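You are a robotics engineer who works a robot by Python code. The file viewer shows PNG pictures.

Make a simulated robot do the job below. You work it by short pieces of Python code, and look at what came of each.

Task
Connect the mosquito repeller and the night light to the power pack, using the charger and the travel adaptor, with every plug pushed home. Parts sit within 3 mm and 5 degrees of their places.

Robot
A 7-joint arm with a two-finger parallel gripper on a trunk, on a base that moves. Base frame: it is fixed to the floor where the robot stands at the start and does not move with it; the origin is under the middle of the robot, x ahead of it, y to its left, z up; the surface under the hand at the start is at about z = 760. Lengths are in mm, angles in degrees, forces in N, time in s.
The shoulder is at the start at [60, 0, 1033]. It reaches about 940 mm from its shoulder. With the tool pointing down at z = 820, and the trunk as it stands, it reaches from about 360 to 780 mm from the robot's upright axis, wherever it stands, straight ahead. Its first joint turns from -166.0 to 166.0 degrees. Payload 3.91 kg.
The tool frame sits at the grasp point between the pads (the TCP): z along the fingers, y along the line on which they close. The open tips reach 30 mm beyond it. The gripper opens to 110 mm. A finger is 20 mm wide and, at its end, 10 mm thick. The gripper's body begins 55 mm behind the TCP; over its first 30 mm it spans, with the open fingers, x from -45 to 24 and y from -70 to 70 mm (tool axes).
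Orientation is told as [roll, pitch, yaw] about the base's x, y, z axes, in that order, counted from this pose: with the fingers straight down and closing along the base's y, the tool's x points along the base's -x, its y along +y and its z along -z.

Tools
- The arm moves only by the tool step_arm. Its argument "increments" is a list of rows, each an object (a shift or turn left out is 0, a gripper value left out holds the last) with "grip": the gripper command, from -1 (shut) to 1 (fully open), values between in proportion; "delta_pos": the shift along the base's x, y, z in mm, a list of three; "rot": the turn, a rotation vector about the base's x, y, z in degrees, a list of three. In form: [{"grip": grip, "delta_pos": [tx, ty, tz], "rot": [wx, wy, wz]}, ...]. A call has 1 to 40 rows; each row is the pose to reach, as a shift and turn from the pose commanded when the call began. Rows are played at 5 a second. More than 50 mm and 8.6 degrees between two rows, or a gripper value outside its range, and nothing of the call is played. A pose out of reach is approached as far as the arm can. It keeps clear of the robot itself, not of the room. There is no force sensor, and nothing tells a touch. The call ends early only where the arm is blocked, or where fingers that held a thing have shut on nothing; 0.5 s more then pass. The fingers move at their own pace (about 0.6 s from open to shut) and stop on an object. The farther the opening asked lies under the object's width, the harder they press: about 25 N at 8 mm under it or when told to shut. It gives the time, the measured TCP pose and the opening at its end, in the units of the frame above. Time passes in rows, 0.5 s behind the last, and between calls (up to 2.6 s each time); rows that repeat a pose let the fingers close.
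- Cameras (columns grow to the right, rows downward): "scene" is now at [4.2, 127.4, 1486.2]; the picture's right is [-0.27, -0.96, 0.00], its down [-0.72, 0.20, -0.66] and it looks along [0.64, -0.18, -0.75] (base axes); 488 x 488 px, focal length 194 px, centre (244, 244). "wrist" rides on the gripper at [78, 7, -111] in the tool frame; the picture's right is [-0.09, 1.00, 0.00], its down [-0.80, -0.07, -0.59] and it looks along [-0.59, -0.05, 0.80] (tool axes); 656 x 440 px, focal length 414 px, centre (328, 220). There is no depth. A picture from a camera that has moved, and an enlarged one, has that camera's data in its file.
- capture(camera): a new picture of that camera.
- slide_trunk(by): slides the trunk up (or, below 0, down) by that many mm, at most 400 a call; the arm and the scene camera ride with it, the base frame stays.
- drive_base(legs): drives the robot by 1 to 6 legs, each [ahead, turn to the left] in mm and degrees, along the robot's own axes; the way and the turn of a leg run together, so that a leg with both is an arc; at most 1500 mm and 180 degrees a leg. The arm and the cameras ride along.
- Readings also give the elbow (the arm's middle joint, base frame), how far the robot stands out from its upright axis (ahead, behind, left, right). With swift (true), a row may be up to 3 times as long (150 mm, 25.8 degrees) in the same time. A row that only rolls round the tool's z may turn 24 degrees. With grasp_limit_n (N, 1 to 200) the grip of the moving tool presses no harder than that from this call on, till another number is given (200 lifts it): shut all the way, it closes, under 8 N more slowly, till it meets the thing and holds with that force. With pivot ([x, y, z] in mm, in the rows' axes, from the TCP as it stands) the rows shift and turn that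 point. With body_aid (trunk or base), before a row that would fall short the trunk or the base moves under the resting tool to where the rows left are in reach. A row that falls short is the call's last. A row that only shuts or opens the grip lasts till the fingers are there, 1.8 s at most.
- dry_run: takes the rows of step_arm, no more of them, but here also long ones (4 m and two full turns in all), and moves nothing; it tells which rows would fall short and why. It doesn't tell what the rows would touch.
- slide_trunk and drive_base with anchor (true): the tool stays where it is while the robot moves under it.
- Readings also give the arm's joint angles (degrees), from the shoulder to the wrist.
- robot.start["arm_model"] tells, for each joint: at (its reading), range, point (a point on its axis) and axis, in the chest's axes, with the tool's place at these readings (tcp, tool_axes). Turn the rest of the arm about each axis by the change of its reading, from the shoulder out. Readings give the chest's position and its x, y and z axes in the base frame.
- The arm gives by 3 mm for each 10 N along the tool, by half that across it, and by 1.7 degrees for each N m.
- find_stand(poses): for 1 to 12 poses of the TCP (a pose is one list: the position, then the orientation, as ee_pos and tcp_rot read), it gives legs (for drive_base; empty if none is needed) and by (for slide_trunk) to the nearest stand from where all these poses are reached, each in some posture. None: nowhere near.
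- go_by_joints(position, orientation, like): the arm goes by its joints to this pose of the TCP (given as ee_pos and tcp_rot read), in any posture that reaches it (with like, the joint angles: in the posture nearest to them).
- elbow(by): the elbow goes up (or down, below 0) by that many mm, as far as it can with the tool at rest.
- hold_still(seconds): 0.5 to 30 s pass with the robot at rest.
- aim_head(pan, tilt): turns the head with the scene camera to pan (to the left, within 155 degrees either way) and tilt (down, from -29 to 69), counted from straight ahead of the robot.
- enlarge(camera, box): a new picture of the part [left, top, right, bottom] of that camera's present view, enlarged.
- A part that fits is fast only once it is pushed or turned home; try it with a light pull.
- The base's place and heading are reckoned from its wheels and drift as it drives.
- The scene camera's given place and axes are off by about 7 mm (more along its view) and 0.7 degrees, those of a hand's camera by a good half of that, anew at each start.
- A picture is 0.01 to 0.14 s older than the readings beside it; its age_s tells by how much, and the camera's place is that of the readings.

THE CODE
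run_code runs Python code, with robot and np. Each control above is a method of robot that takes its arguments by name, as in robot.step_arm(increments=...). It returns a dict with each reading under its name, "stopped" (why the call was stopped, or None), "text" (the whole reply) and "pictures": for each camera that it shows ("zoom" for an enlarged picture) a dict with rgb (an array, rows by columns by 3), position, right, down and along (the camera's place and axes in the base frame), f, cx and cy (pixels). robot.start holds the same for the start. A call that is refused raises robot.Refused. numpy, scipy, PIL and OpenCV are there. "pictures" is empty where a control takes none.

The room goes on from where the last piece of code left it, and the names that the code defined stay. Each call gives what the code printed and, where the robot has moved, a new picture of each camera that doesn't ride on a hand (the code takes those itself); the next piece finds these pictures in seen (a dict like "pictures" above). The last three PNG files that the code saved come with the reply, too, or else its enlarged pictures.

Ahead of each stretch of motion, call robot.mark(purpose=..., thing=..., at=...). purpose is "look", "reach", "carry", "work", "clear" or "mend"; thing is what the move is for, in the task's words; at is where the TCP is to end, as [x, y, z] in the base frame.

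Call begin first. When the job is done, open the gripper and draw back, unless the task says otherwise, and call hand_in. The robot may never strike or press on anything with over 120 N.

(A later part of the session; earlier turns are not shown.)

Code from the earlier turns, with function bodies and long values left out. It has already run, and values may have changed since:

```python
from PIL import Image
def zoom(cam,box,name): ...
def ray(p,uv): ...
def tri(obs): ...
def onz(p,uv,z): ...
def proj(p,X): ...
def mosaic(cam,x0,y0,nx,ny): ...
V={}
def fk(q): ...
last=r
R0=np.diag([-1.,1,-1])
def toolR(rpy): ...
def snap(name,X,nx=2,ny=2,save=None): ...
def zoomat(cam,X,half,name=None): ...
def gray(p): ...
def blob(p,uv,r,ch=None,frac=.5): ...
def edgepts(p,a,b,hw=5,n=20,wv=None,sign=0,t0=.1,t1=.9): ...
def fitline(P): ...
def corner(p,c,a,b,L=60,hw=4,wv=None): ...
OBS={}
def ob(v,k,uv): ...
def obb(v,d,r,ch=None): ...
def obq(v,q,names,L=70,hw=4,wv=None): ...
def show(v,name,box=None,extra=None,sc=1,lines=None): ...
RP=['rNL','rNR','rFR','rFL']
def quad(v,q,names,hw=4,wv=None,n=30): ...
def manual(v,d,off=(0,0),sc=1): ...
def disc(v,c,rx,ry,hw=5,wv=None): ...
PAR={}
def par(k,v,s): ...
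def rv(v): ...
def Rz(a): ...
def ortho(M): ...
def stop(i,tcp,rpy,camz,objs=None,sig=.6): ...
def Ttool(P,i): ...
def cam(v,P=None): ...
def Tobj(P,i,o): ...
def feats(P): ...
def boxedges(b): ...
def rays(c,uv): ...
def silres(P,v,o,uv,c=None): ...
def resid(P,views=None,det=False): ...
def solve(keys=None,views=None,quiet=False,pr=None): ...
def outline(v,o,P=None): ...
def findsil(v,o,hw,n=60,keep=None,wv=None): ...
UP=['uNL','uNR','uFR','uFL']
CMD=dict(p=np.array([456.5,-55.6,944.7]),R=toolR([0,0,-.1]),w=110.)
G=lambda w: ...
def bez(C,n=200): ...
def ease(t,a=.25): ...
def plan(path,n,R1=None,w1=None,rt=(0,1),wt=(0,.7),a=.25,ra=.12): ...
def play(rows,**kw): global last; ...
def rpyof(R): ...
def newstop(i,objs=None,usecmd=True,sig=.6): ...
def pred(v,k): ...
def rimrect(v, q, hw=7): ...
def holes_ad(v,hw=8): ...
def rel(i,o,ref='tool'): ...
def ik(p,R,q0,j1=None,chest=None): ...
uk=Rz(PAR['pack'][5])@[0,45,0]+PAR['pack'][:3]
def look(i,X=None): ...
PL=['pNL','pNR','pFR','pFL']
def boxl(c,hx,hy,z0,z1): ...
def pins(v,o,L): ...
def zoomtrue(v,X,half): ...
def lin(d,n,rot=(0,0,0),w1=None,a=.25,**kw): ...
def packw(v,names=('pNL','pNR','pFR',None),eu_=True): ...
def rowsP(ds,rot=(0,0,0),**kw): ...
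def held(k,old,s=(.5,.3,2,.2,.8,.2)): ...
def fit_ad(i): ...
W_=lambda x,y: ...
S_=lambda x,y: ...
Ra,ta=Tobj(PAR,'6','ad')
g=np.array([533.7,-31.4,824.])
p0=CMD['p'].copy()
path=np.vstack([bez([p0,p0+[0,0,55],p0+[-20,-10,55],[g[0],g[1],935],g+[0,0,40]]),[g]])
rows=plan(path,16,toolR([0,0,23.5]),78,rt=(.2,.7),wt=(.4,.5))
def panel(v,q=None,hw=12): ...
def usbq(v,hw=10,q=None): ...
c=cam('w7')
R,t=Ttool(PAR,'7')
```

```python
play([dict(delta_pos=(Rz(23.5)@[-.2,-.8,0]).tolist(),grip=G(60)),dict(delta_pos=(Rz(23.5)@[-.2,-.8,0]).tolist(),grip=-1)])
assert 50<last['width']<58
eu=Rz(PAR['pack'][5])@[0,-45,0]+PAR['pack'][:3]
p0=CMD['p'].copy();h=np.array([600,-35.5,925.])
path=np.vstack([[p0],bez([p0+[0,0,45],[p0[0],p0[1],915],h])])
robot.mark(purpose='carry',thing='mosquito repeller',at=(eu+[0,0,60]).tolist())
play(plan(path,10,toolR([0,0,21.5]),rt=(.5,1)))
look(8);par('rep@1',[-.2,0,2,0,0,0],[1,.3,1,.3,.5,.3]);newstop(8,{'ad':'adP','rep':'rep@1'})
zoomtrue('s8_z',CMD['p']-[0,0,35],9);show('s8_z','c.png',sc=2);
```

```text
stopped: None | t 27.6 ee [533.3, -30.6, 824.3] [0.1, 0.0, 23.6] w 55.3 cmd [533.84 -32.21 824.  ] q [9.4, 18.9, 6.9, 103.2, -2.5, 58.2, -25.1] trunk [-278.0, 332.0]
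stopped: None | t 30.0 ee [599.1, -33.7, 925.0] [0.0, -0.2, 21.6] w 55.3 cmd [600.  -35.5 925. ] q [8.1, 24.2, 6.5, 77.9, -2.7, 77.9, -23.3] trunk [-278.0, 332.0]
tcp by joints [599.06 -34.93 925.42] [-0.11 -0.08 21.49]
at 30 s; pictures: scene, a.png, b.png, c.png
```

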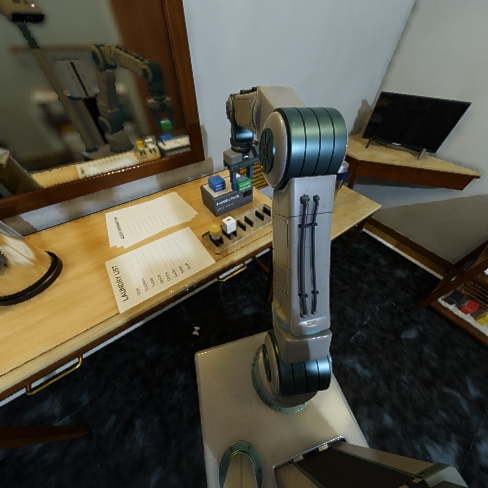

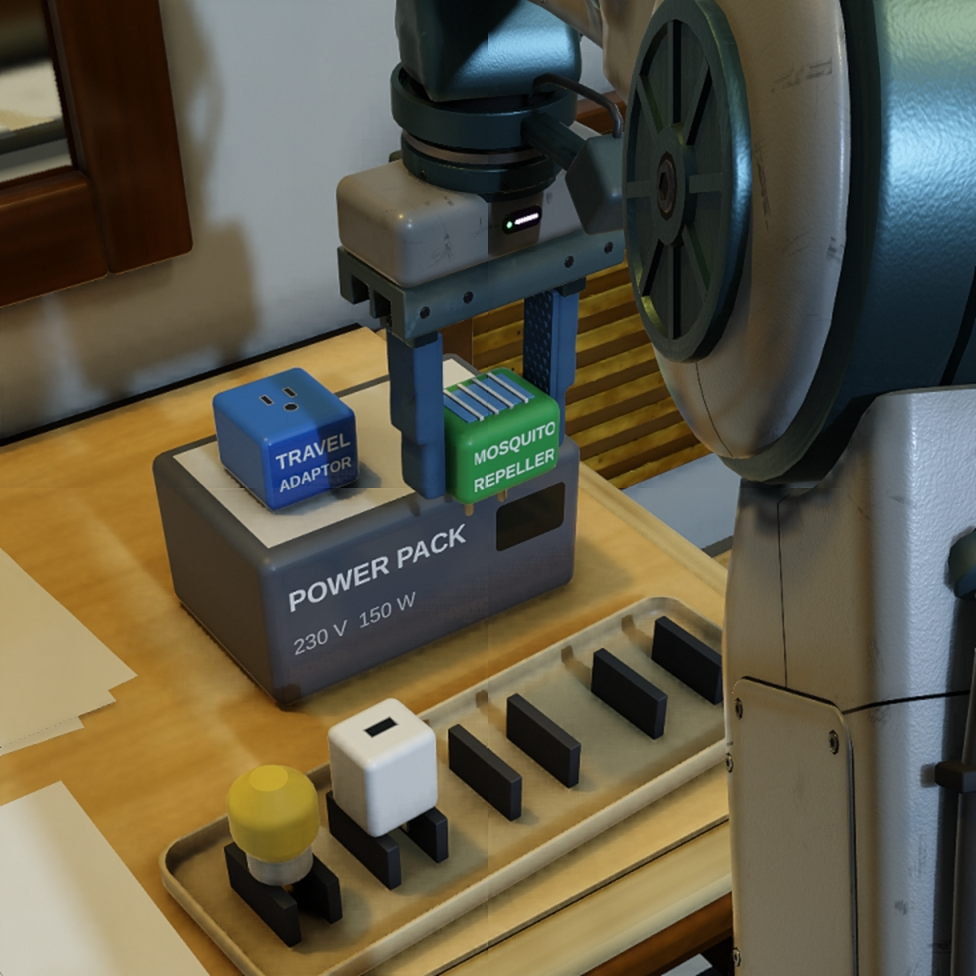

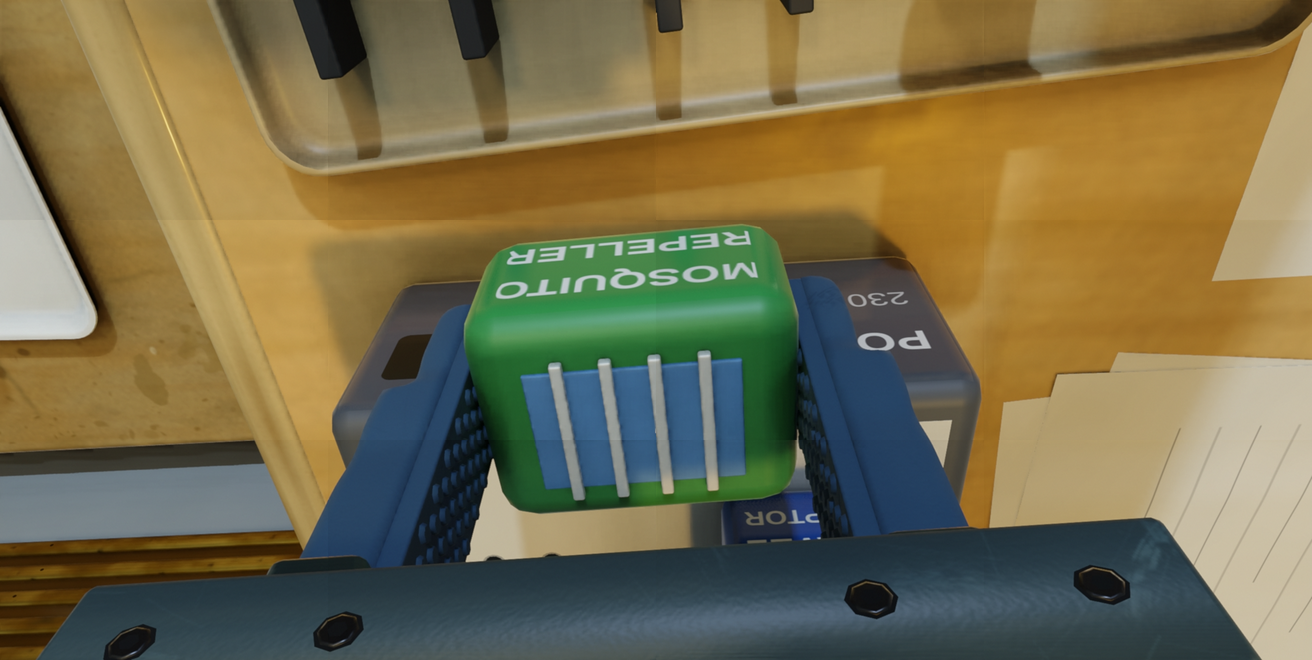

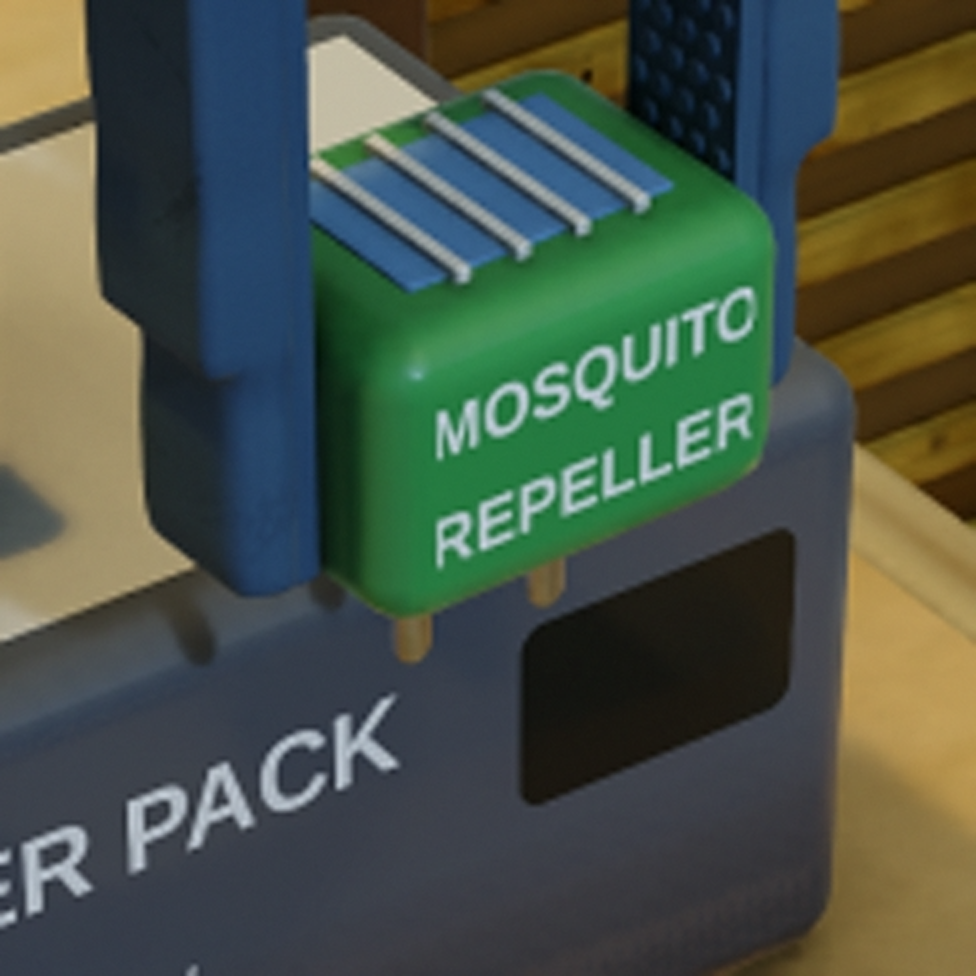

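```python
panel('w8');findsil('w8','rep',8,80,keep=lambda q:q[1]<560 or q[1]>980)
manual('s8_z',dict(rNL=(410,290),rNR=(677,186),rFR=(537,93)),(0,0),2)
ob('w8','pNL',corner(V['w8'],(1903,842),(1840,844),(1888,940),60,5))
obb('s8',{'usb':pred('s8','usb')},20,2);obb('s8',{k:pred('s8',k) for k in('adG','adL','adR')},9,2)
for k in ('sc1','sc2','sc3','sc4'): ob('s8',k,disc('s8',pred('s8',k),5,5.5,2)[0])
solve(['t8','z8','rep@1'],views=['w8','s8','s8_z'])
def local(v,o,uv,ax,val):
    R,t=Tobj(PAR,v[1:].split('_')[0],o);O,d=ray(cam(v),uv);O=R.T@(O-t);d=R.T@d;return O+d*(val-O[ax])/d[ax]
print('pin tips',local('s8_z','rep',(414/2,655/2),0,0),local('s8_z','rep',(546/2,598/2),0,0))
def aim(i,o,tip,ref,tgt,yaw=0):
    # tool pose that sets the point tip of o on the point tgt of ref
    i=str(i);Rt,tt=Ttool(PAR,i);R,t=Tobj(PAR,i,o);Rr,tr=Tobj(PAR,i,ref)
    D=Rr@Rz(yaw)@R.T;return Rr@np.array(tgt,float)+tr-D@(R@np.array(tip,float)+t-tt),D@Rt
h,Rh=aim(8,'rep',[0,0,-55],'pack',[0,-45.1,3.5]);print(h,rpyof(Rh))
assert abs(local('s8_z','rep',(414/2,655/2),0,0)[1]-9.5)<1
p0=CMD['p'].copy()
play(plan(bez([p0,[h[0],h[1],928],h]),10,Rh,rt=(0,.7),a=.35))
look(9);newstop(9,{'ad':'adP','rep':'rep@1'})
zoomtrue('s9_z',eu+[-7,-2,8],7);show('s9_z','c.png',sc=1.5);
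```

```text
cost 13.7 93
t8 [599.3  -34.62 924.96  -0.06   0.04   0.07] +- [0.23 0.08 0.19 0.06 0.08 0.09]
z8 [1286.9] +- [0.09]
rep@1 [-0.63  0.06  2.    0.02  0.01  0.17] +- [0.1  0.04 0.13 0.16 0.15 0.12]
{('s8_z', 'rFR'): 2.0}
pin tips [  0.     8.99 -54.95] [  0.    -9.98 -54.85]
[715.8  -42.12 905.89] [-0.03 -0.04 19.85]
stopped: None | t 32.3 ee [715.0, -41.2, 904.4] [0.0, 0.0, 20.2] w 55.3 cmd [715.8  -42.12 905.89] q [5.6, 48.0, 5.5, 40.1, -4.1, 92.0, -22.2] trunk [-278.0, 332.0]
tcp by joints [714.62 -41.81 905.39] [ 0.    0.08 20.07]
at 32 s; pictures: scene, a.png, b.png, c.png
```

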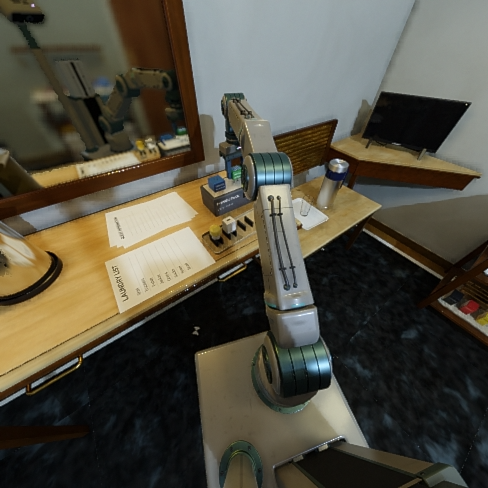

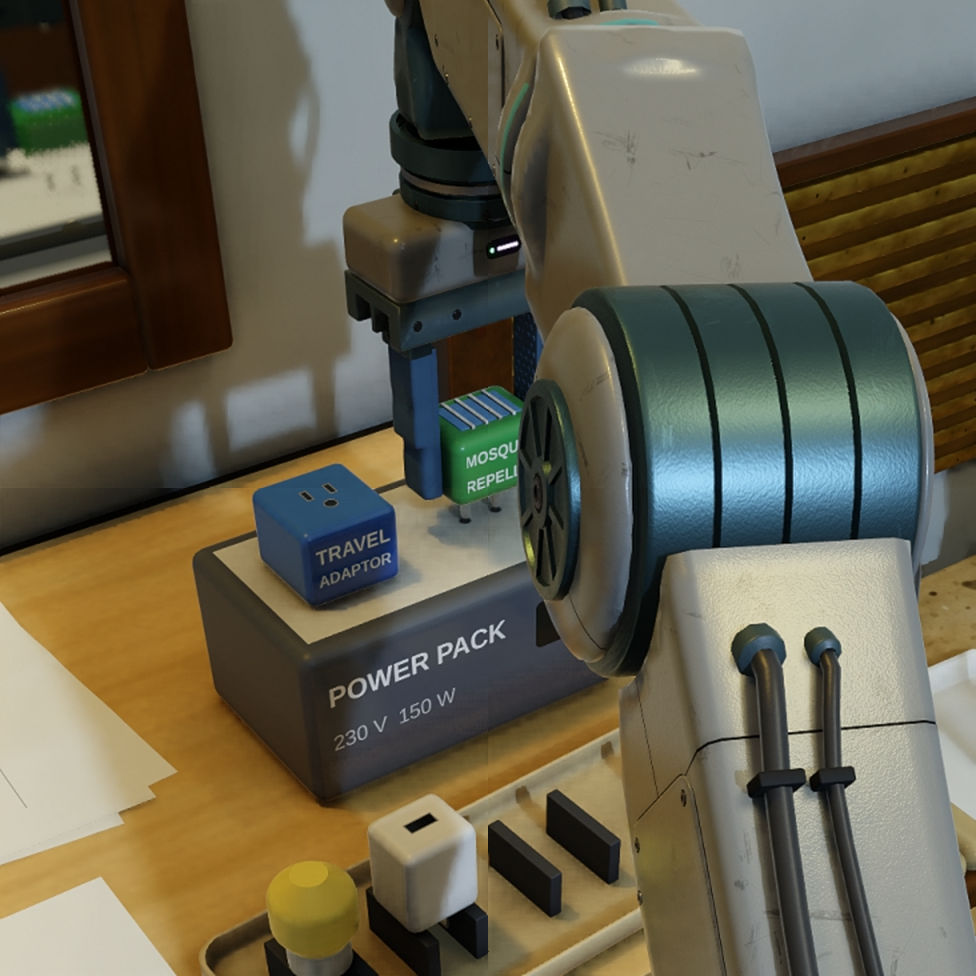

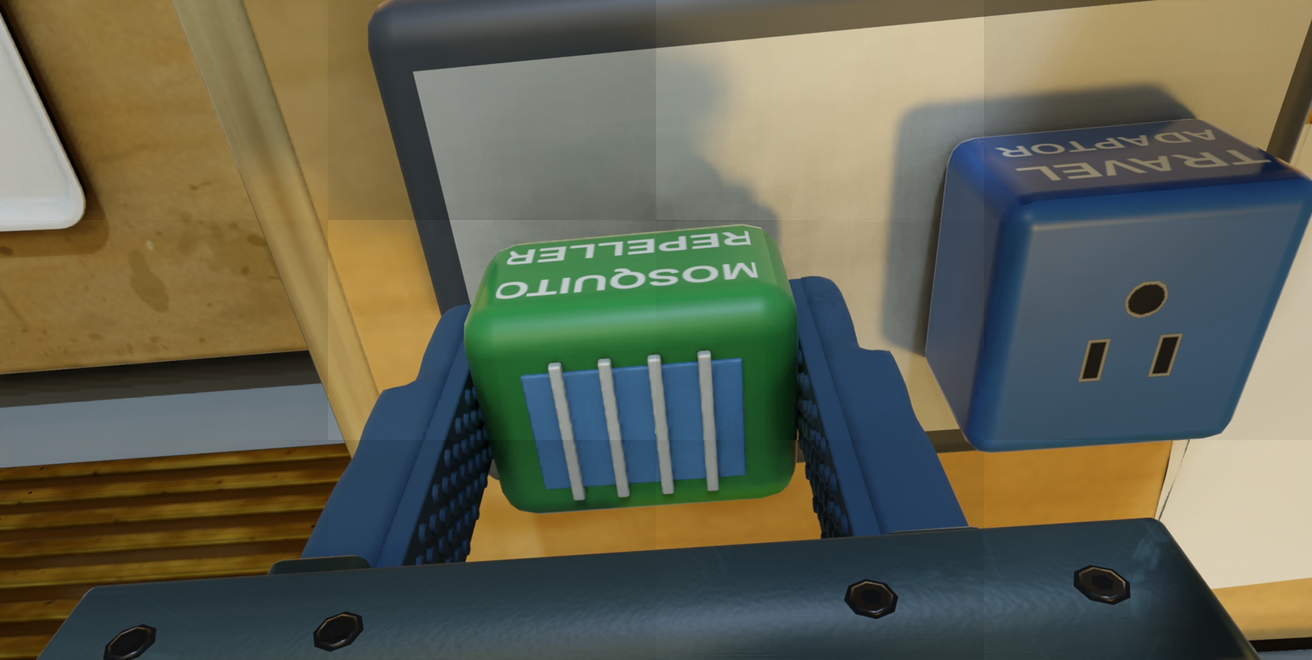

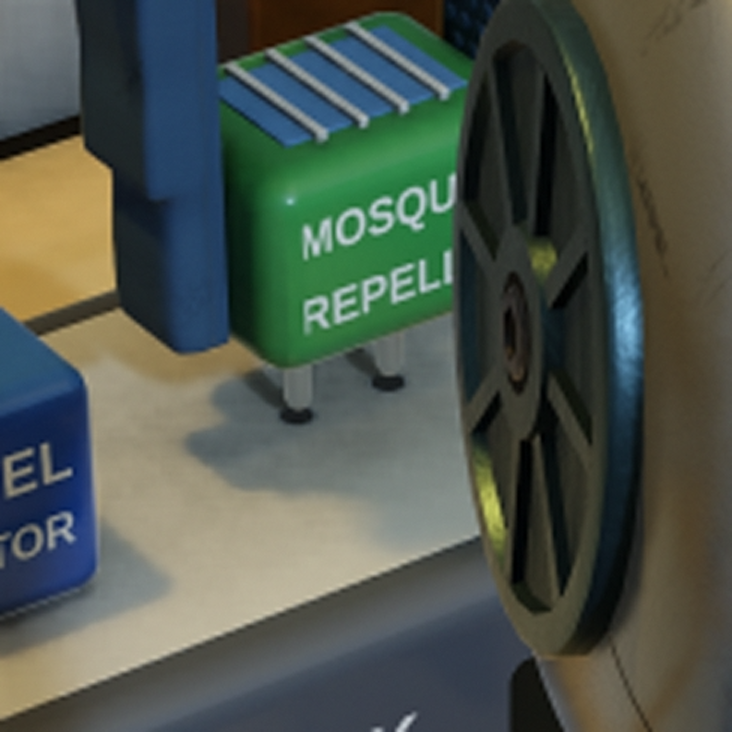

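```python
w=V['w9']
lN=fitline(edgepts(w,(828,144),(2280,4),6,60));lR=fitline(edgepts(w,(828,144),(928,600),6,30));lL=fitline(edgepts(w,(2620,8),(2536,296),6,30))
for k,l in (('pNR',lR),('pNL',lL)): x=np.cross(lN,l);ob('w9',k,x[:2]/x[2])
manual('w9',dict(adG=(1146.5,299.5),adR=(1165.5,355),adL=(1094.5,360)),(0,0),.5)
solve(['t9'],views=['w9'],quiet=True);holes_ad('w9');panel('w9')
obb('s9',{'usb':pred('s9','usb')},20,2);obb('s9',{k:pred('s9',k) for k in('adG','adL','adR')},9,2)
manual('s9_z',dict(rNL=(287,147),rFR=(357,22)),(0,0),1.5)
solve(pr=['t9','rep@1','adP','pack','packd'])
def tiprel(i,o,tip,ref):
    i=str(i);R,t=Tobj(PAR,i,o);Rr,tr=Tobj(PAR,i,ref);return Rr.T@(R@np.array(tip,float)+t-tr)
print(rel(9,'rep','pack'),'tip',tiprel(9,'rep',[0,0,-55],'pack'),'ad',rel(9,'ad','pack'))
def cyl(c,r,z0,z1):
    a=np.linspace(0,2*np.pi,17);return [np.c_[c[0]+r*np.cos(a),c[1]+r*np.sin(a),np.full(17,z1)],np.array([[*c,z0],[*c,z1]])]
L=cyl([0,9.5],2,-36,-55)+cyl([0,-9.5],2,-36,-55)
Image.fromarray(np.hstack([show('s9_z',None,[160,200,300,310],sc=5),show('s9_z',None,[160,200,300,310],sc=5,lines=pins('s9_z','rep',L),extra=[pred('s9_z',k) for k in('euL','euR')])])).save('a.png')
```

```text
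cost 330.4 1569
pack [699.77   0.17 849.33  -0.    -0.04  20.01] +- [0.28 0.22 0.45 0.04 0.04 0.06]
packd [ 48.08  84.97  -7.01  44.79  22.17  11.1    0.13 -45.12   9.49] +- [0.08 0.12 0.1  0.09 0.13 0.06 0.04 0.07 0.02]
adP [683.95  42.4  890.23   0.01  -0.01 200.04] +- [0.28 0.23 0.44 0.1  0.1  0.14]
rep@1 [-0.59  0.07  1.99 -0.09  0.06  0.16] +- [0.2  0.05 0.41 0.15 0.16 0.11]
t9 [714.87 -41.93 905.14  -0.02   0.06  -0.03] +- [0.26 0.24 0.26 0.08 0.11 0.05]
{('w0', 'rNL'): 2.2, ('w7', 'uFR'): 2.0, ('s9_z', 'rFR'): 18.5, ('w0', 'ad', 'sil'): 1.3, ('w0', 'rep', 'sil'): 1.4, ('w1', 'rep', 'sil'): 1.8}
(array([ -0.76, -44.67,  57.79]), array([-0.07,  0.19,  0.26])) tip [ -0.94 -44.74   2.79] ad (array([-0.38, 45.08, 40.92]), array([   0.02,    0.03, -179.97]))
at 32 s; pictures: a.png
```

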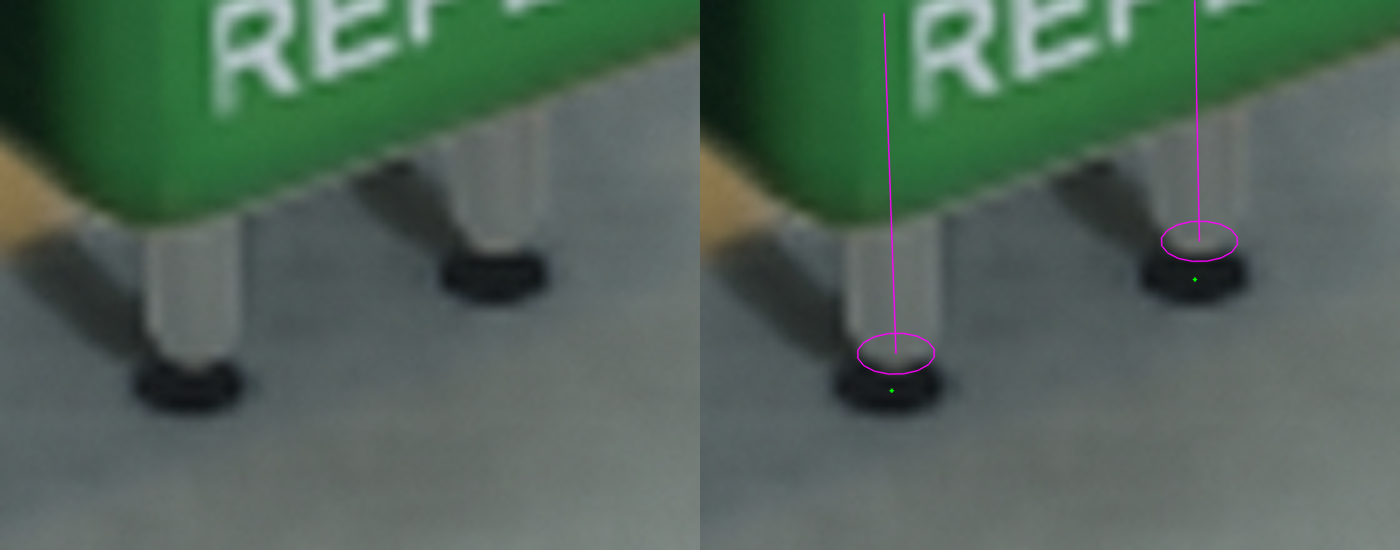

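```python
OBS.pop(('s9_z','rFR'))
robot.mark(purpose='work',thing='mosquito repeller',at=[715.8,-42.1,883.3])
play(rowsP([[.4,-.15,z] for z in (-1.5,-3.5,-6,-9,-12)],[0,-.1,-.1]))
assert last['ee_pos'][2]-CMD['p'][2]<3 and not last['stopped']
lin([0,0,875-CMD['p'][2]],7)
if last['ee_pos'][2]<884.8 and not last['stopped']:
    lin([0,0,886-CMD['p'][2]],5)
look(10);held('rep@2','rep@1');newstop(10,{'ad':'adP','rep':'rep@2'},False)
zoomtrue('s10_z',eu+[-7,-2,8],7);show('s10_z','c.png',sc=1.5);
```

```text
stopped: None | t 33.6 ee [716.2, -40.5, 896.1] [-0.1, -0.1, 20.2] w 55.3 cmd [716.23 -42.12 893.89] q [5.7, 47.8, 5.5, 42.0, -4.1, 90.2, -22.1] trunk [-278.0, 332.0]
stopped: None | t 35.1 ee [715.3, -40.4, 882.7] [-0.1, -0.3, 20.0] w 55.3 cmd [716.23 -42.12 875.  ] q [5.8, 47.6, 5.5, 44.6, -4.0, 87.8, -22.0] trunk [-278.0, 332.0]
stopped: None | t 36.2 ee [715.7, -40.5, 882.7] [0.2, 0.2, 20.2] w 55.3 cmd [716.23 -42.12 886.  ] q [5.7, 47.9, 5.5, 43.9, -4.0, 88.6, -22.1] trunk [-278.0, 332.0]
tcp by joints [715.82 -42.2  884.19] [ 0.05  0.3  19.98]
at 36 s; pictures: scene, a.png, b.png, c.png
```

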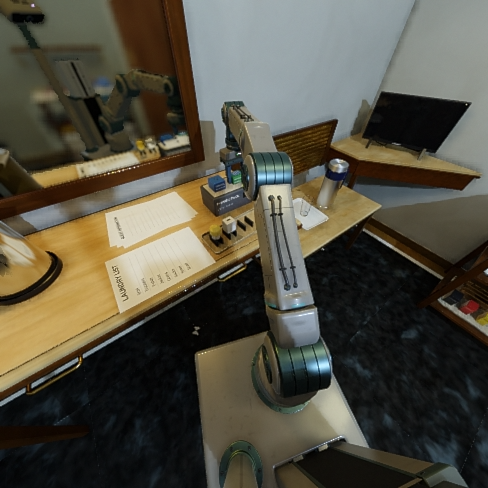

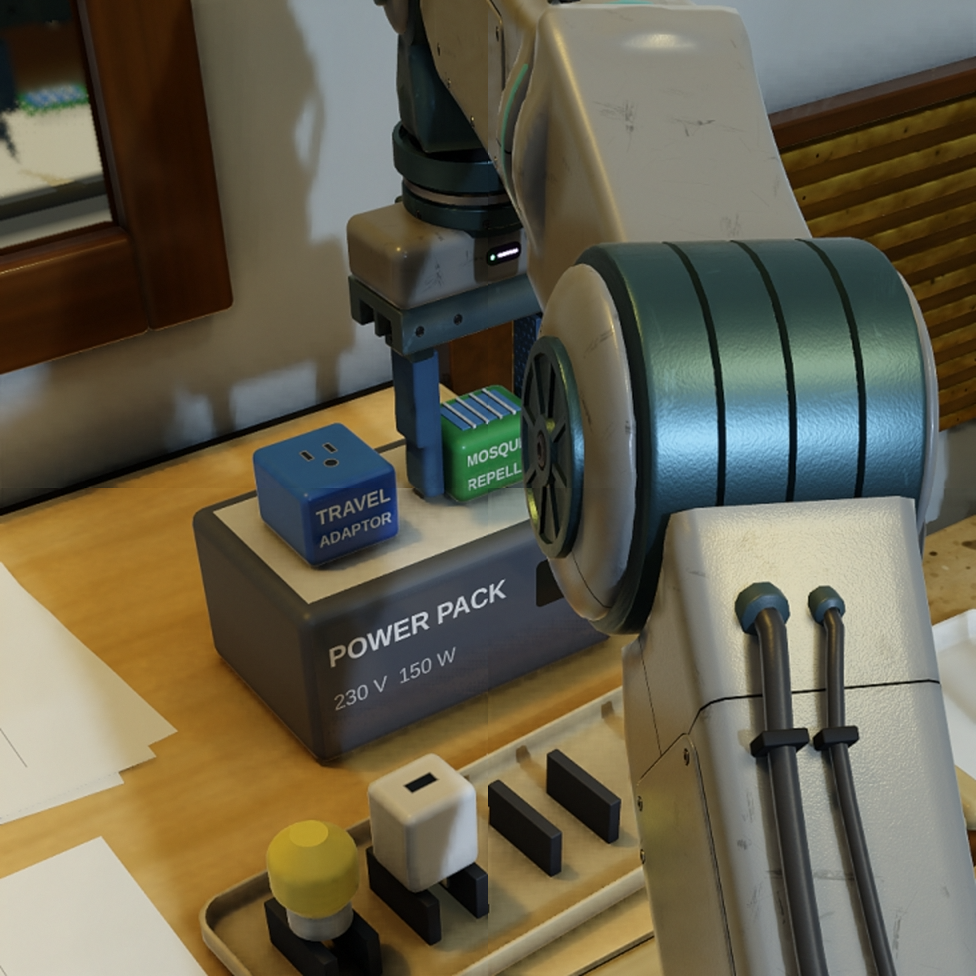

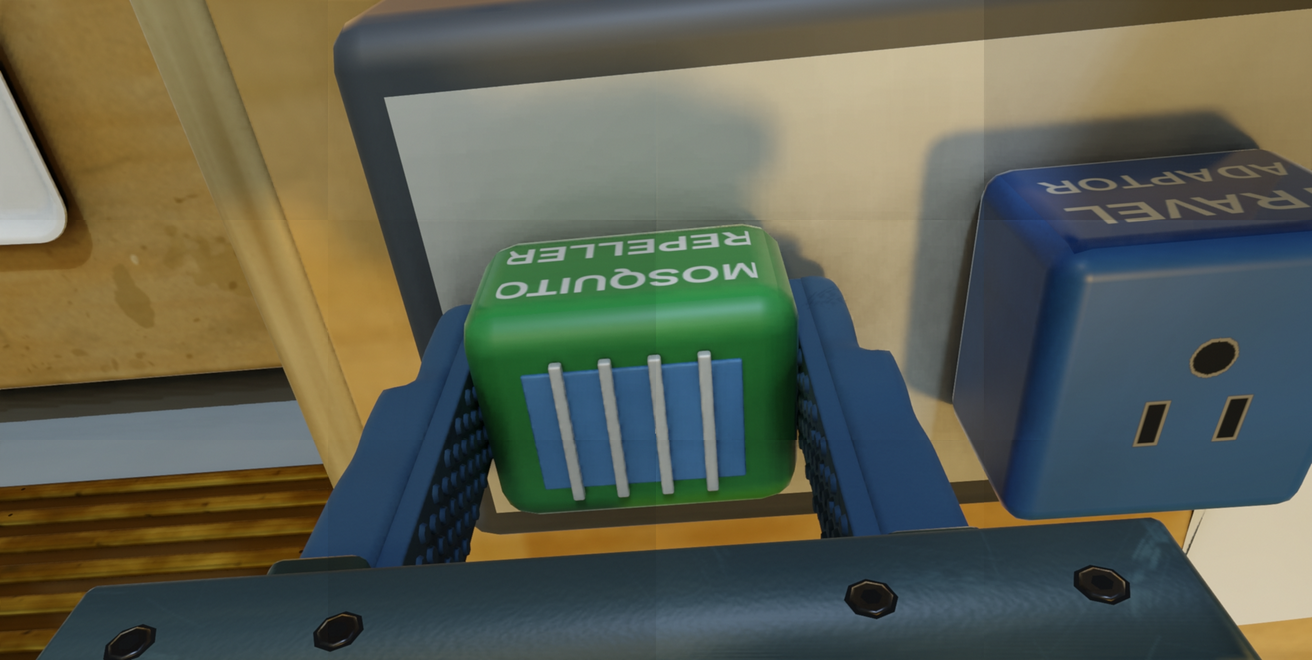

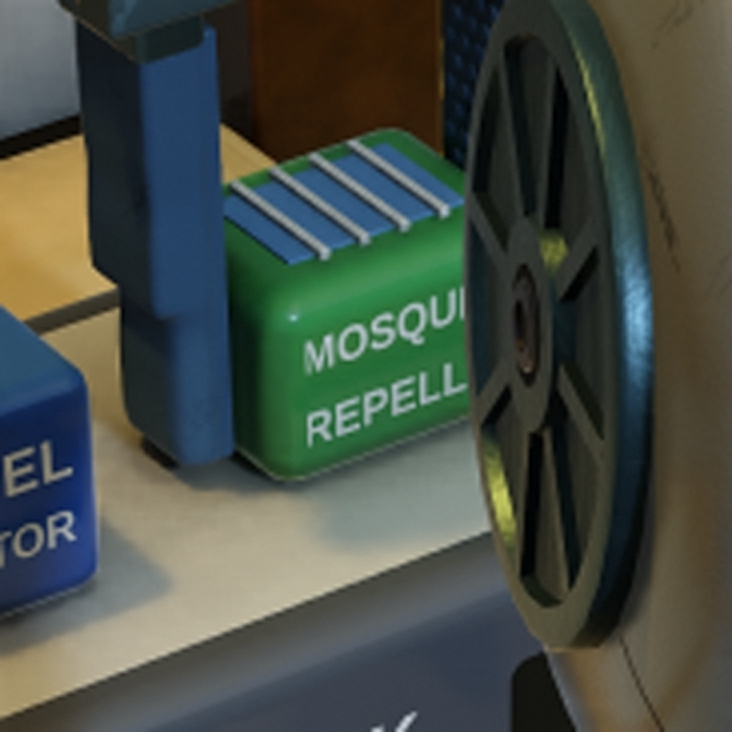

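```python
ob('w10','pNR',corner(V['w10'],(768,196),(2620,18),(880,610),400,6))
manual('w10',dict(adG=(1214.5,358),adR=(1233,418),adL=(1151.5,424)),(0,0),.5)
solve(['t10'],views=['w10'],quiet=True);holes_ad('w10');panel('w10')
obb('s10',{'usb':pred('s10','usb')},20,2);obb('s10',{k:pred('s10',k) for k in('adG','adL','adR')},9,2)
manual('s10_z',dict(rNL=(290,265)),(0,0),1.5)
solve(['t10','z10','rep@2'],views=['w10','s10','s10_z']);print(rel(10,'rep','pack'))
# lamp profile: radius and height where silhouette rays pass the axis
def prof(v,uv):
    R,t=Tobj(PAR,v[1:].split('_')[0],'lamp');O,d=ray(cam(v),uv);O=R.T@(O-t);d=R.T@d;s=-(O[:2]@d[:2])/(d[:2]@d[:2]);x=O+s*d;return round(np.hypot(*x[:2]),1),round(x[2],1)
print([prof('s1',S_(*q)) for q in((875,305),(1149,290),(881,375),(1154,360),(939,505),(1137,490),(943,238),(1059,236))])
def front(v,uv,r):
    R,t=Tobj(PAR,v[1:].split('_')[0],'lamp');O,d=ray(cam(v),uv);O=R.T@(O-t);d=R.T@d
    s=min(np.roots([d[:2]@d[:2],2*O[:2]@d[:2],O[:2]@O[:2]-r*r]).real);return O+s*d
print(front('s1',S_(1038,561),15),front('s1',S_(1020,393),20),front('s1',S_(1025,468),20))
print('charger pin',local('s1','ch',S_(1412,385),1,0),local('s1','ch',S_(1416,399),1,0))
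zoomtrue('s10_y',PAR['ch'][:3]-[8,3,58],5)
Image.fromarray((255*(show('s10_y',None,sc=1.5)/255.)**.5).astype(np.uint8)).save('a.png')
print(Rz(-23.5)@(PAR['lamp'][:3]-PAR['ch'][:3]))
```

```text
cost 5.9 39
t10 [715.57 -41.96 883.86  -0.01   0.03  -0.01] +- [0.05 0.07 0.08 0.09 0.11 0.05]
z10 [1286.88] +- [0.09]
rep@2 [-0.57  0.05  2.02 -0.11 -0.15  0.11] +- [0.13 0.05 0.18 0.16 0.31 0.12]
{}
(array([ -0.1 , -44.96,  36.54]), array([0.06, 0.16, 0.21]))
[(np.float64(18.3), np.float64(-8.9)), (np.float64(19.3), np.float64(-12.6)), (np.float64(19.1), np.float64(-22.2)), (np.float64(18.9), np.float64(-26.3)), (np.float64(14.2), np.float64(-49.9)), (np.float64(14.4), np.float64(-52.3)), (np.float64(7.7), np.float64(1.4)), (np.float64(7.9), np.float64(-1.0))]
[-12.85   7.73 -49.08] [-17.75   9.22 -10.44] [-17.38   9.9  -24.96]
charger pin [-14.59   0.   -48.95] [-15.44   0.   -51.23]
[-0.35 57.16  3.97]
at 36 s; pictures: a.png
```

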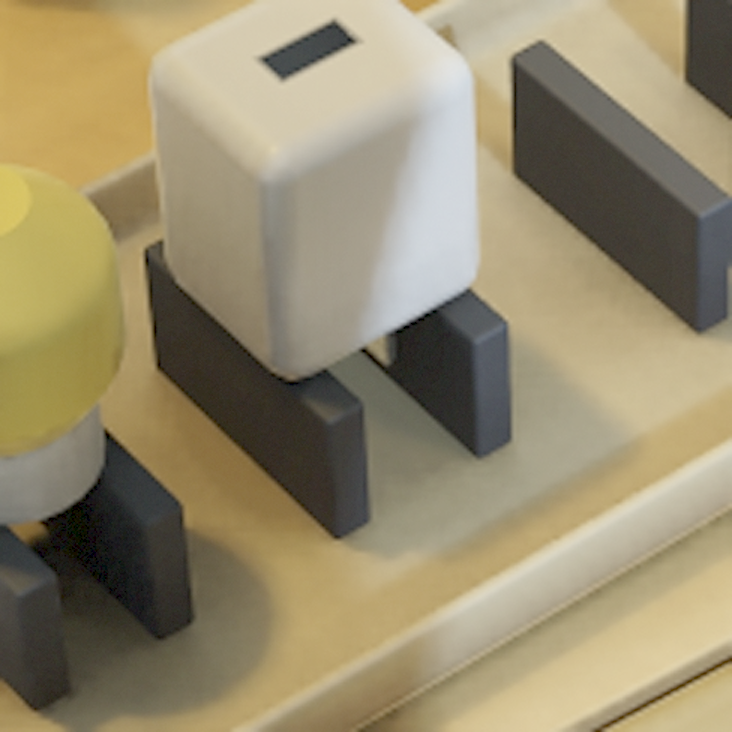

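```python
def uspins(s): return boxl([-3.95*s,6.35],3.17,.75,-46,-62)+boxl([-3.95*s,-6.35],3.17,.75,-46,-62)+cyl([7.95*s,0],2.4,-46,-66)
gm=lambda a,p=.5:(255*(a/255.)**p).astype(np.uint8)
bx=[170,170,300,290]
Image.fromarray(gm(np.hstack([show('s10_y',None,bx,sc=4)]+[show('s10_y',None,bx,sc=4,lines=pins('s10_y','ch',uspins(s))) for s in (1,-1)]))).save('a.png')
z=zoom('scene',[128,128,168,168],'b.png')
```

```text
at 36 s; pictures: a.png, b.png
```

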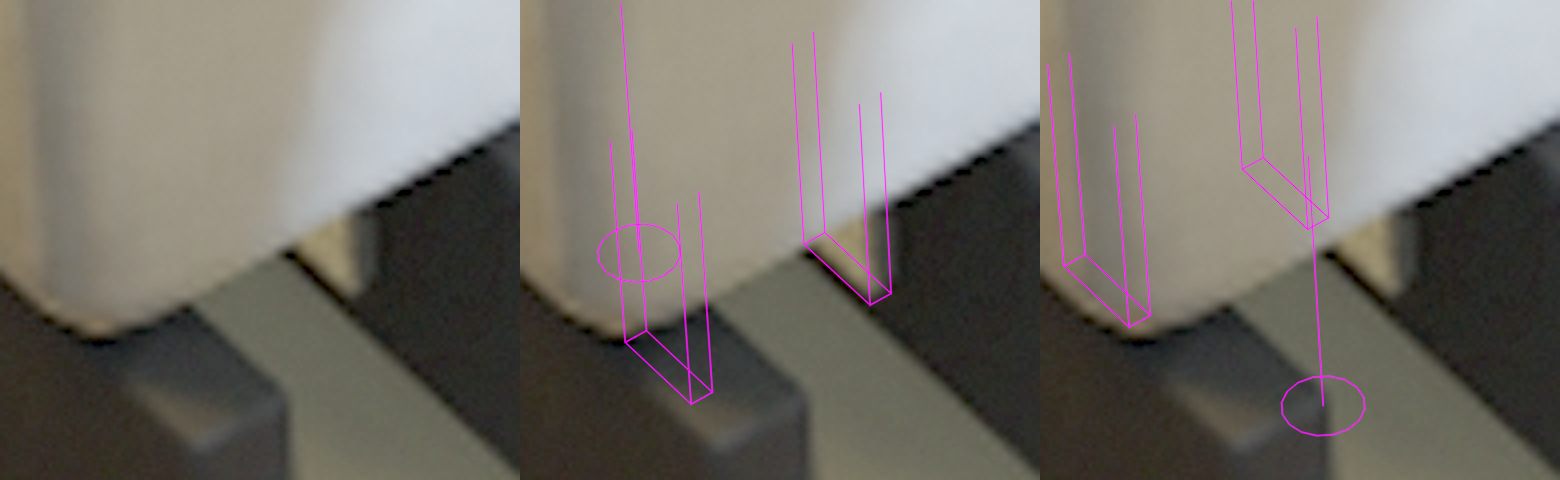

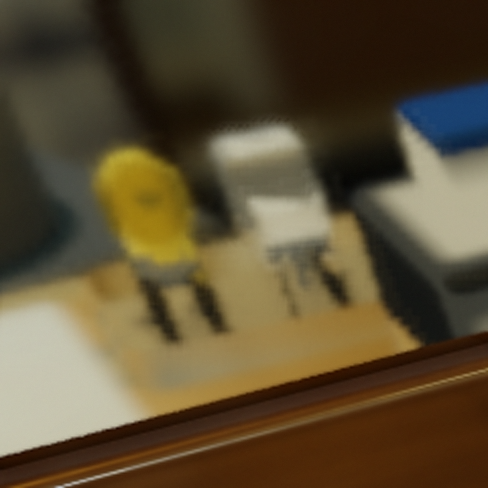

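```python
Rr_,tr_=Tobj(PAR,'10','rep');par('repP',list(tr_)+[0,0,20],[1,1,1,.1,.1,.2])
robot.mark(purpose='clear',thing='mosquito repeller',at=[716,-42,925])
play([dict(delta_pos=[0,0,-2],grip=G(70)),dict(delta_pos=[0,0,-2],grip=G(70))])
assert last['width']>66
g=np.array([503.65,37.4,827.]);p0=CMD['p'].copy()
path=np.vstack([[p0],bez([p0+[0,0,15],p0+[0,0,62],p0+[-25,5,58],[g[0],g[1],940],g+[0,0,45]]),[g]])
rows=plan(path,23,toolR([0,0,-66.45]),60,rt=(.25,.78),wt=(.4,.5),a=.18)
for q in rows: print(Rz(-20)@(CMD['p']+q['delta_pos']-PAR['pack'][:3]),round(q['rot'][2],1))
d=robot.dry_run(increments=rows)['text'];print(d);assert 'every row' in d
robot.mark(purpose='reach',thing='charger',at=g.tolist())
play(rows)
OB2={'ad':'adP','rep':'repP'}
look(11);newstop(11,OB2)
```

```text
stopped: None | t 36.9 ee [716.0, -42.1, 881.7] [0.0, 0.0, 19.8] w 70.5 cmd [716.23 -42.12 884.  ] q [5.7, 47.8, 5.4, 44.2, -4.0, 88.1, -21.8] trunk [-278.0, 332.0]
[  1.   -45.37  36.8 ] -0.0
[  1.   -45.37  43.19] -0.0
[  0.93 -45.32  53.84] -0.0
[ -1.59 -43.52  68.31] -0.0
[-11.6  -35.7   79.95] -0.0
[-24.7  -25.    84.72] -0.2
[-38.17 -13.76  86.43] -4.3
[-51.64  -2.39  86.61] -12.2
[-65.03   9.04  85.78] -20.2
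[-78.35  20.48  84.16] -28.3
[-91.57  31.91  81.82] -36.3
[-104.68   43.29   78.75] -44.3
[-117.64   54.59   74.85] -52.4
[-130.38   65.74   69.97] -60.4
[-142.78   76.63   63.76] -68.5
[-154.51   86.97   55.65] -76.5
[-164.73   96.     44.57] -83.8
[-171.    101.57   29.28] -86.2
[-171.56  102.06   11.74] -86.2
[-171.56  102.06   -3.16] -86.2
[-171.56  102.06  -13.81] -86.2
[-171.56  102.06  -20.2 ] -86.2
[-171.56  102.06  -22.33] -86.2
every row is in reach
stopped: None | t 41.8 ee [503.5, 38.7, 825.3] [0.0, 0.0, -66.4] w 59.3 cmd [503.65  37.4  827.  ] q [-10.6, 14.6, -6.4, 109.0, 2.0, 56.5, 69.5] trunk [-278.0, 332.0]
tcp by joints [501.4   38.77 826.05] [  0.     0.11 -66.3 ]
at 42 s; pictures: scene, a.png, b.png
```

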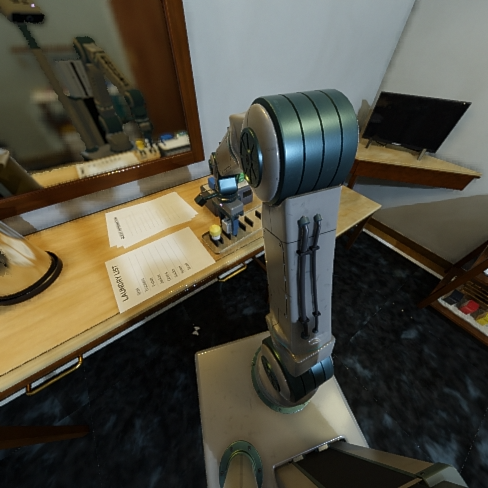

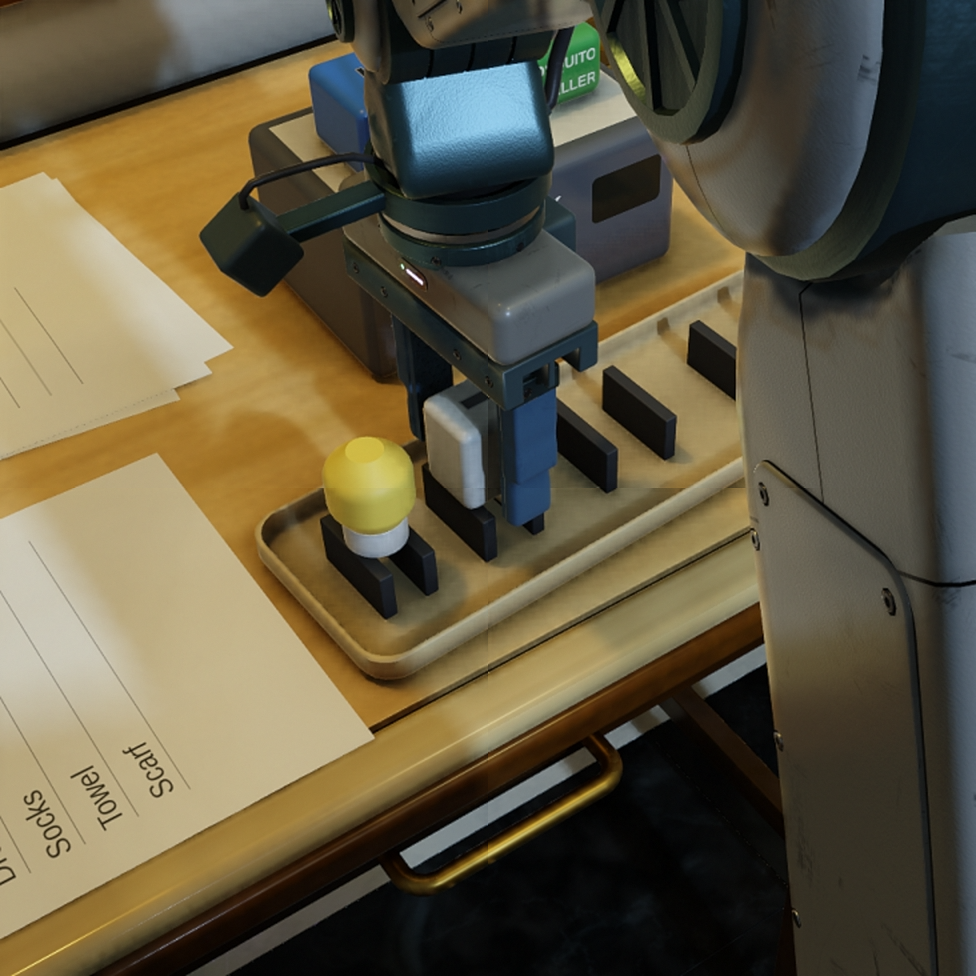

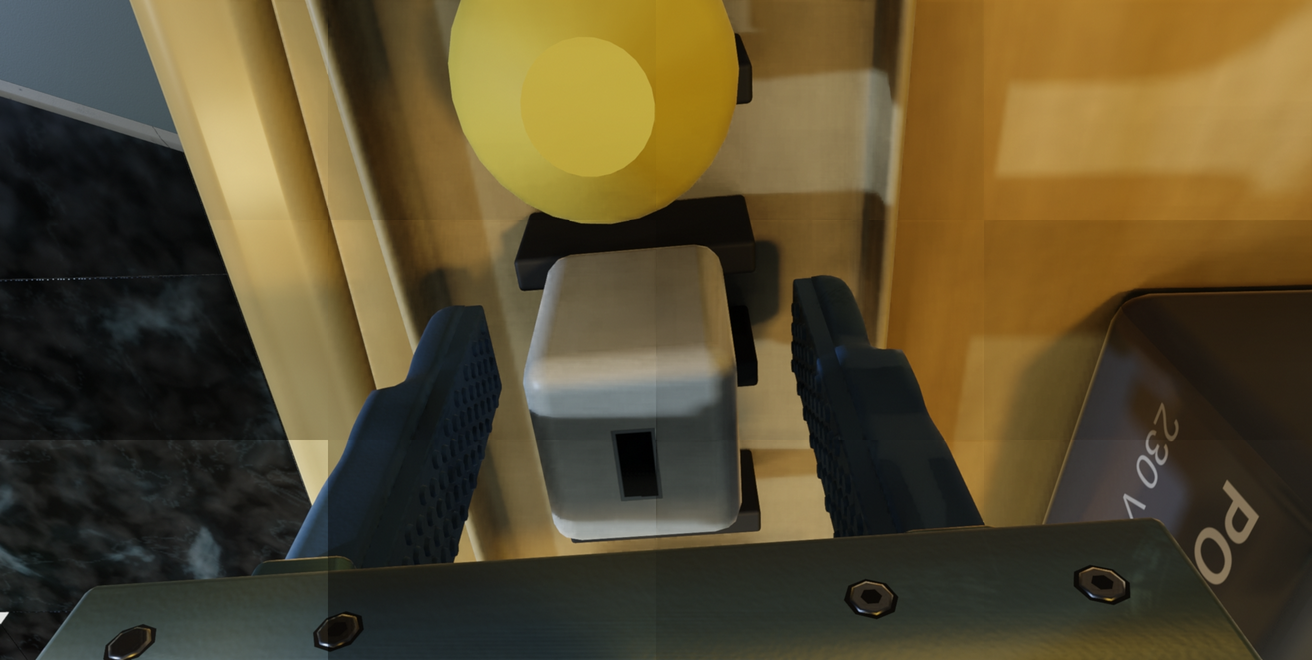

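```python
ob('w11','lamp',disc('w11',(1175,213),134,140,12,(0,.3,1))[0]);print(OBS['w11','lamp'],pred('w11','lamp'))
OBS['w11','lamp']+=[0,4.5] # perspective shift of the disc's centre
usbq('w11',8,[(1234,867),(1252,992),(1314,988),(1301,862)])
solve(['t11'],views=['w11'],quiet=True)
solve(pr=['t11','ch','lamp','chd','wc']);e=rel(11,'ch');print(e)
assert np.abs(e[0][:2]).max()<2.5
dd=(CMD['R']@R0@[e[0][0]*.5,e[0][1]*.5,0]).tolist()
play([dict(delta_pos=dd,grip=G(42)),dict(delta_pos=dd,grip=-1)])
assert 30<last['width']<36
p0=CMD['p'].copy();h=np.array([684.3,42.5,953.5])
path=np.vstack([[p0],bez([p0+[0,0,45],[p0[0],p0[1],985],[p0[0],p0[1],975],[h[0],h[1],985],h])])
rows=plan(path,34,toolR([0,0,110]),None,rt=(.3,.99),a=.18,ra=.1)
print(max(np.abs(np.diff([q['rot'][2] for q in rows]))),rows[-1]['rot'])
for q in rows[6:30:2]: print(Rz(-20)@(CMD['p']+q['delta_pos']-PAR['pack'][:3]),round(q['rot'][2],1))
d=robot.dry_run(increments=rows)['text'];print(d);assert 'every row' in d and rows[-1]['rot'][2]>0
robot.mark(purpose='carry',thing='charger',at=h.tolist())
play(rows)
look(12);par('ch@1',[0,0,9,0,0,90],[1.5,.3,1,.3,.6,.3]);newstop(12,dict(OB2,ch='ch@1'))
zoomtrue('s12_z',PAR['adP'][:3]+[0,0,12],7);show('s12_z','c.png',sc=1.5);
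```

```text
[1175.34  213.66] [1175.33  211.88]
cost 286.1 1631
wc [  82.23   10.62 -116.15    0.07   -0.08    0.2 ] +- [0.24 0.09 0.43 0.03 0.05 0.04]
ch [503.56  37.43 835.42   0.03   0.01  23.63] +- [0.26 0.22 0.45 0.05 0.05 0.19]
chd [0.12 2.85 6.61] +- [0.1  0.03 0.04]
lamp [480.71  89.86 838.97   0.     0.    22.  ] +- [0.29 0.27 0.53 0.05 0.05 5.  ]
t11 [503.17  38.88 825.65  -0.     0.01   0.06] +- [0.25 0.33 0.35 0.12 0.12 0.11]
{('w0', 'rNL'): 2.2, ('w7', 'uFR'): 1.8, ('s8_z', 'rFR'): 1.9, ('w0', 'ad', 'sil'): 1.3, ('w0', 'rep', 'sil'): 1.4, ('w1', 'rep', 'sil'): 1.8}
(array([ 1.47, -0.23,  9.77]), array([ 0.02, -0.01, 89.94]))
stopped: None | t 43.1 ee [503.1, 37.0, 825.8] [0.0, 0.0, -66.4] w 33.7 cmd [503.84  36.68 827.  ] q [-10.4, 14.7, -6.5, 108.8, 2.0, 56.6, 69.3] trunk [-278.0, 332.0]
8.357014303305903 [9.937478607476624e-18, 1.869476347504664e-17, 176.44999999999996]
[-171.56  101.18   21.06] 0.0
[-171.48  101.16   43.13] 0.0
[-170.64  100.88   65.18] 1.1
[-167.14   99.73   86.89] 13.6
[-156.89   96.37  105.89] 30.3
[-139.17   90.56  117.35] 47.0
[-118.86   83.9   122.66] 63.7
[-98.    77.06 124.84] 80.5
[-77.04  70.19 125.21] 97.2
[-56.09  63.33 124.19] 113.9
[-35.26  56.5  121.72] 130.6
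[-15.86  50.13 117.2 ] 147.3
every row is in reach
stopped: None | t 50.2 ee [683.3, 44.0, 953.2] [0.0, 0.2, 109.7] w 33.7 cmd [684.3  42.5 953.5] q [3.4, 42.2, 18.5, 44.3, -12.6, 94.9, -100.4] trunk [-278.0, 332.0]
tcp by joints [684.28  42.33 953.84] [  0.05   0.33 109.77]
at 50 s; pictures: scene, a.png, b.png, c.png
```

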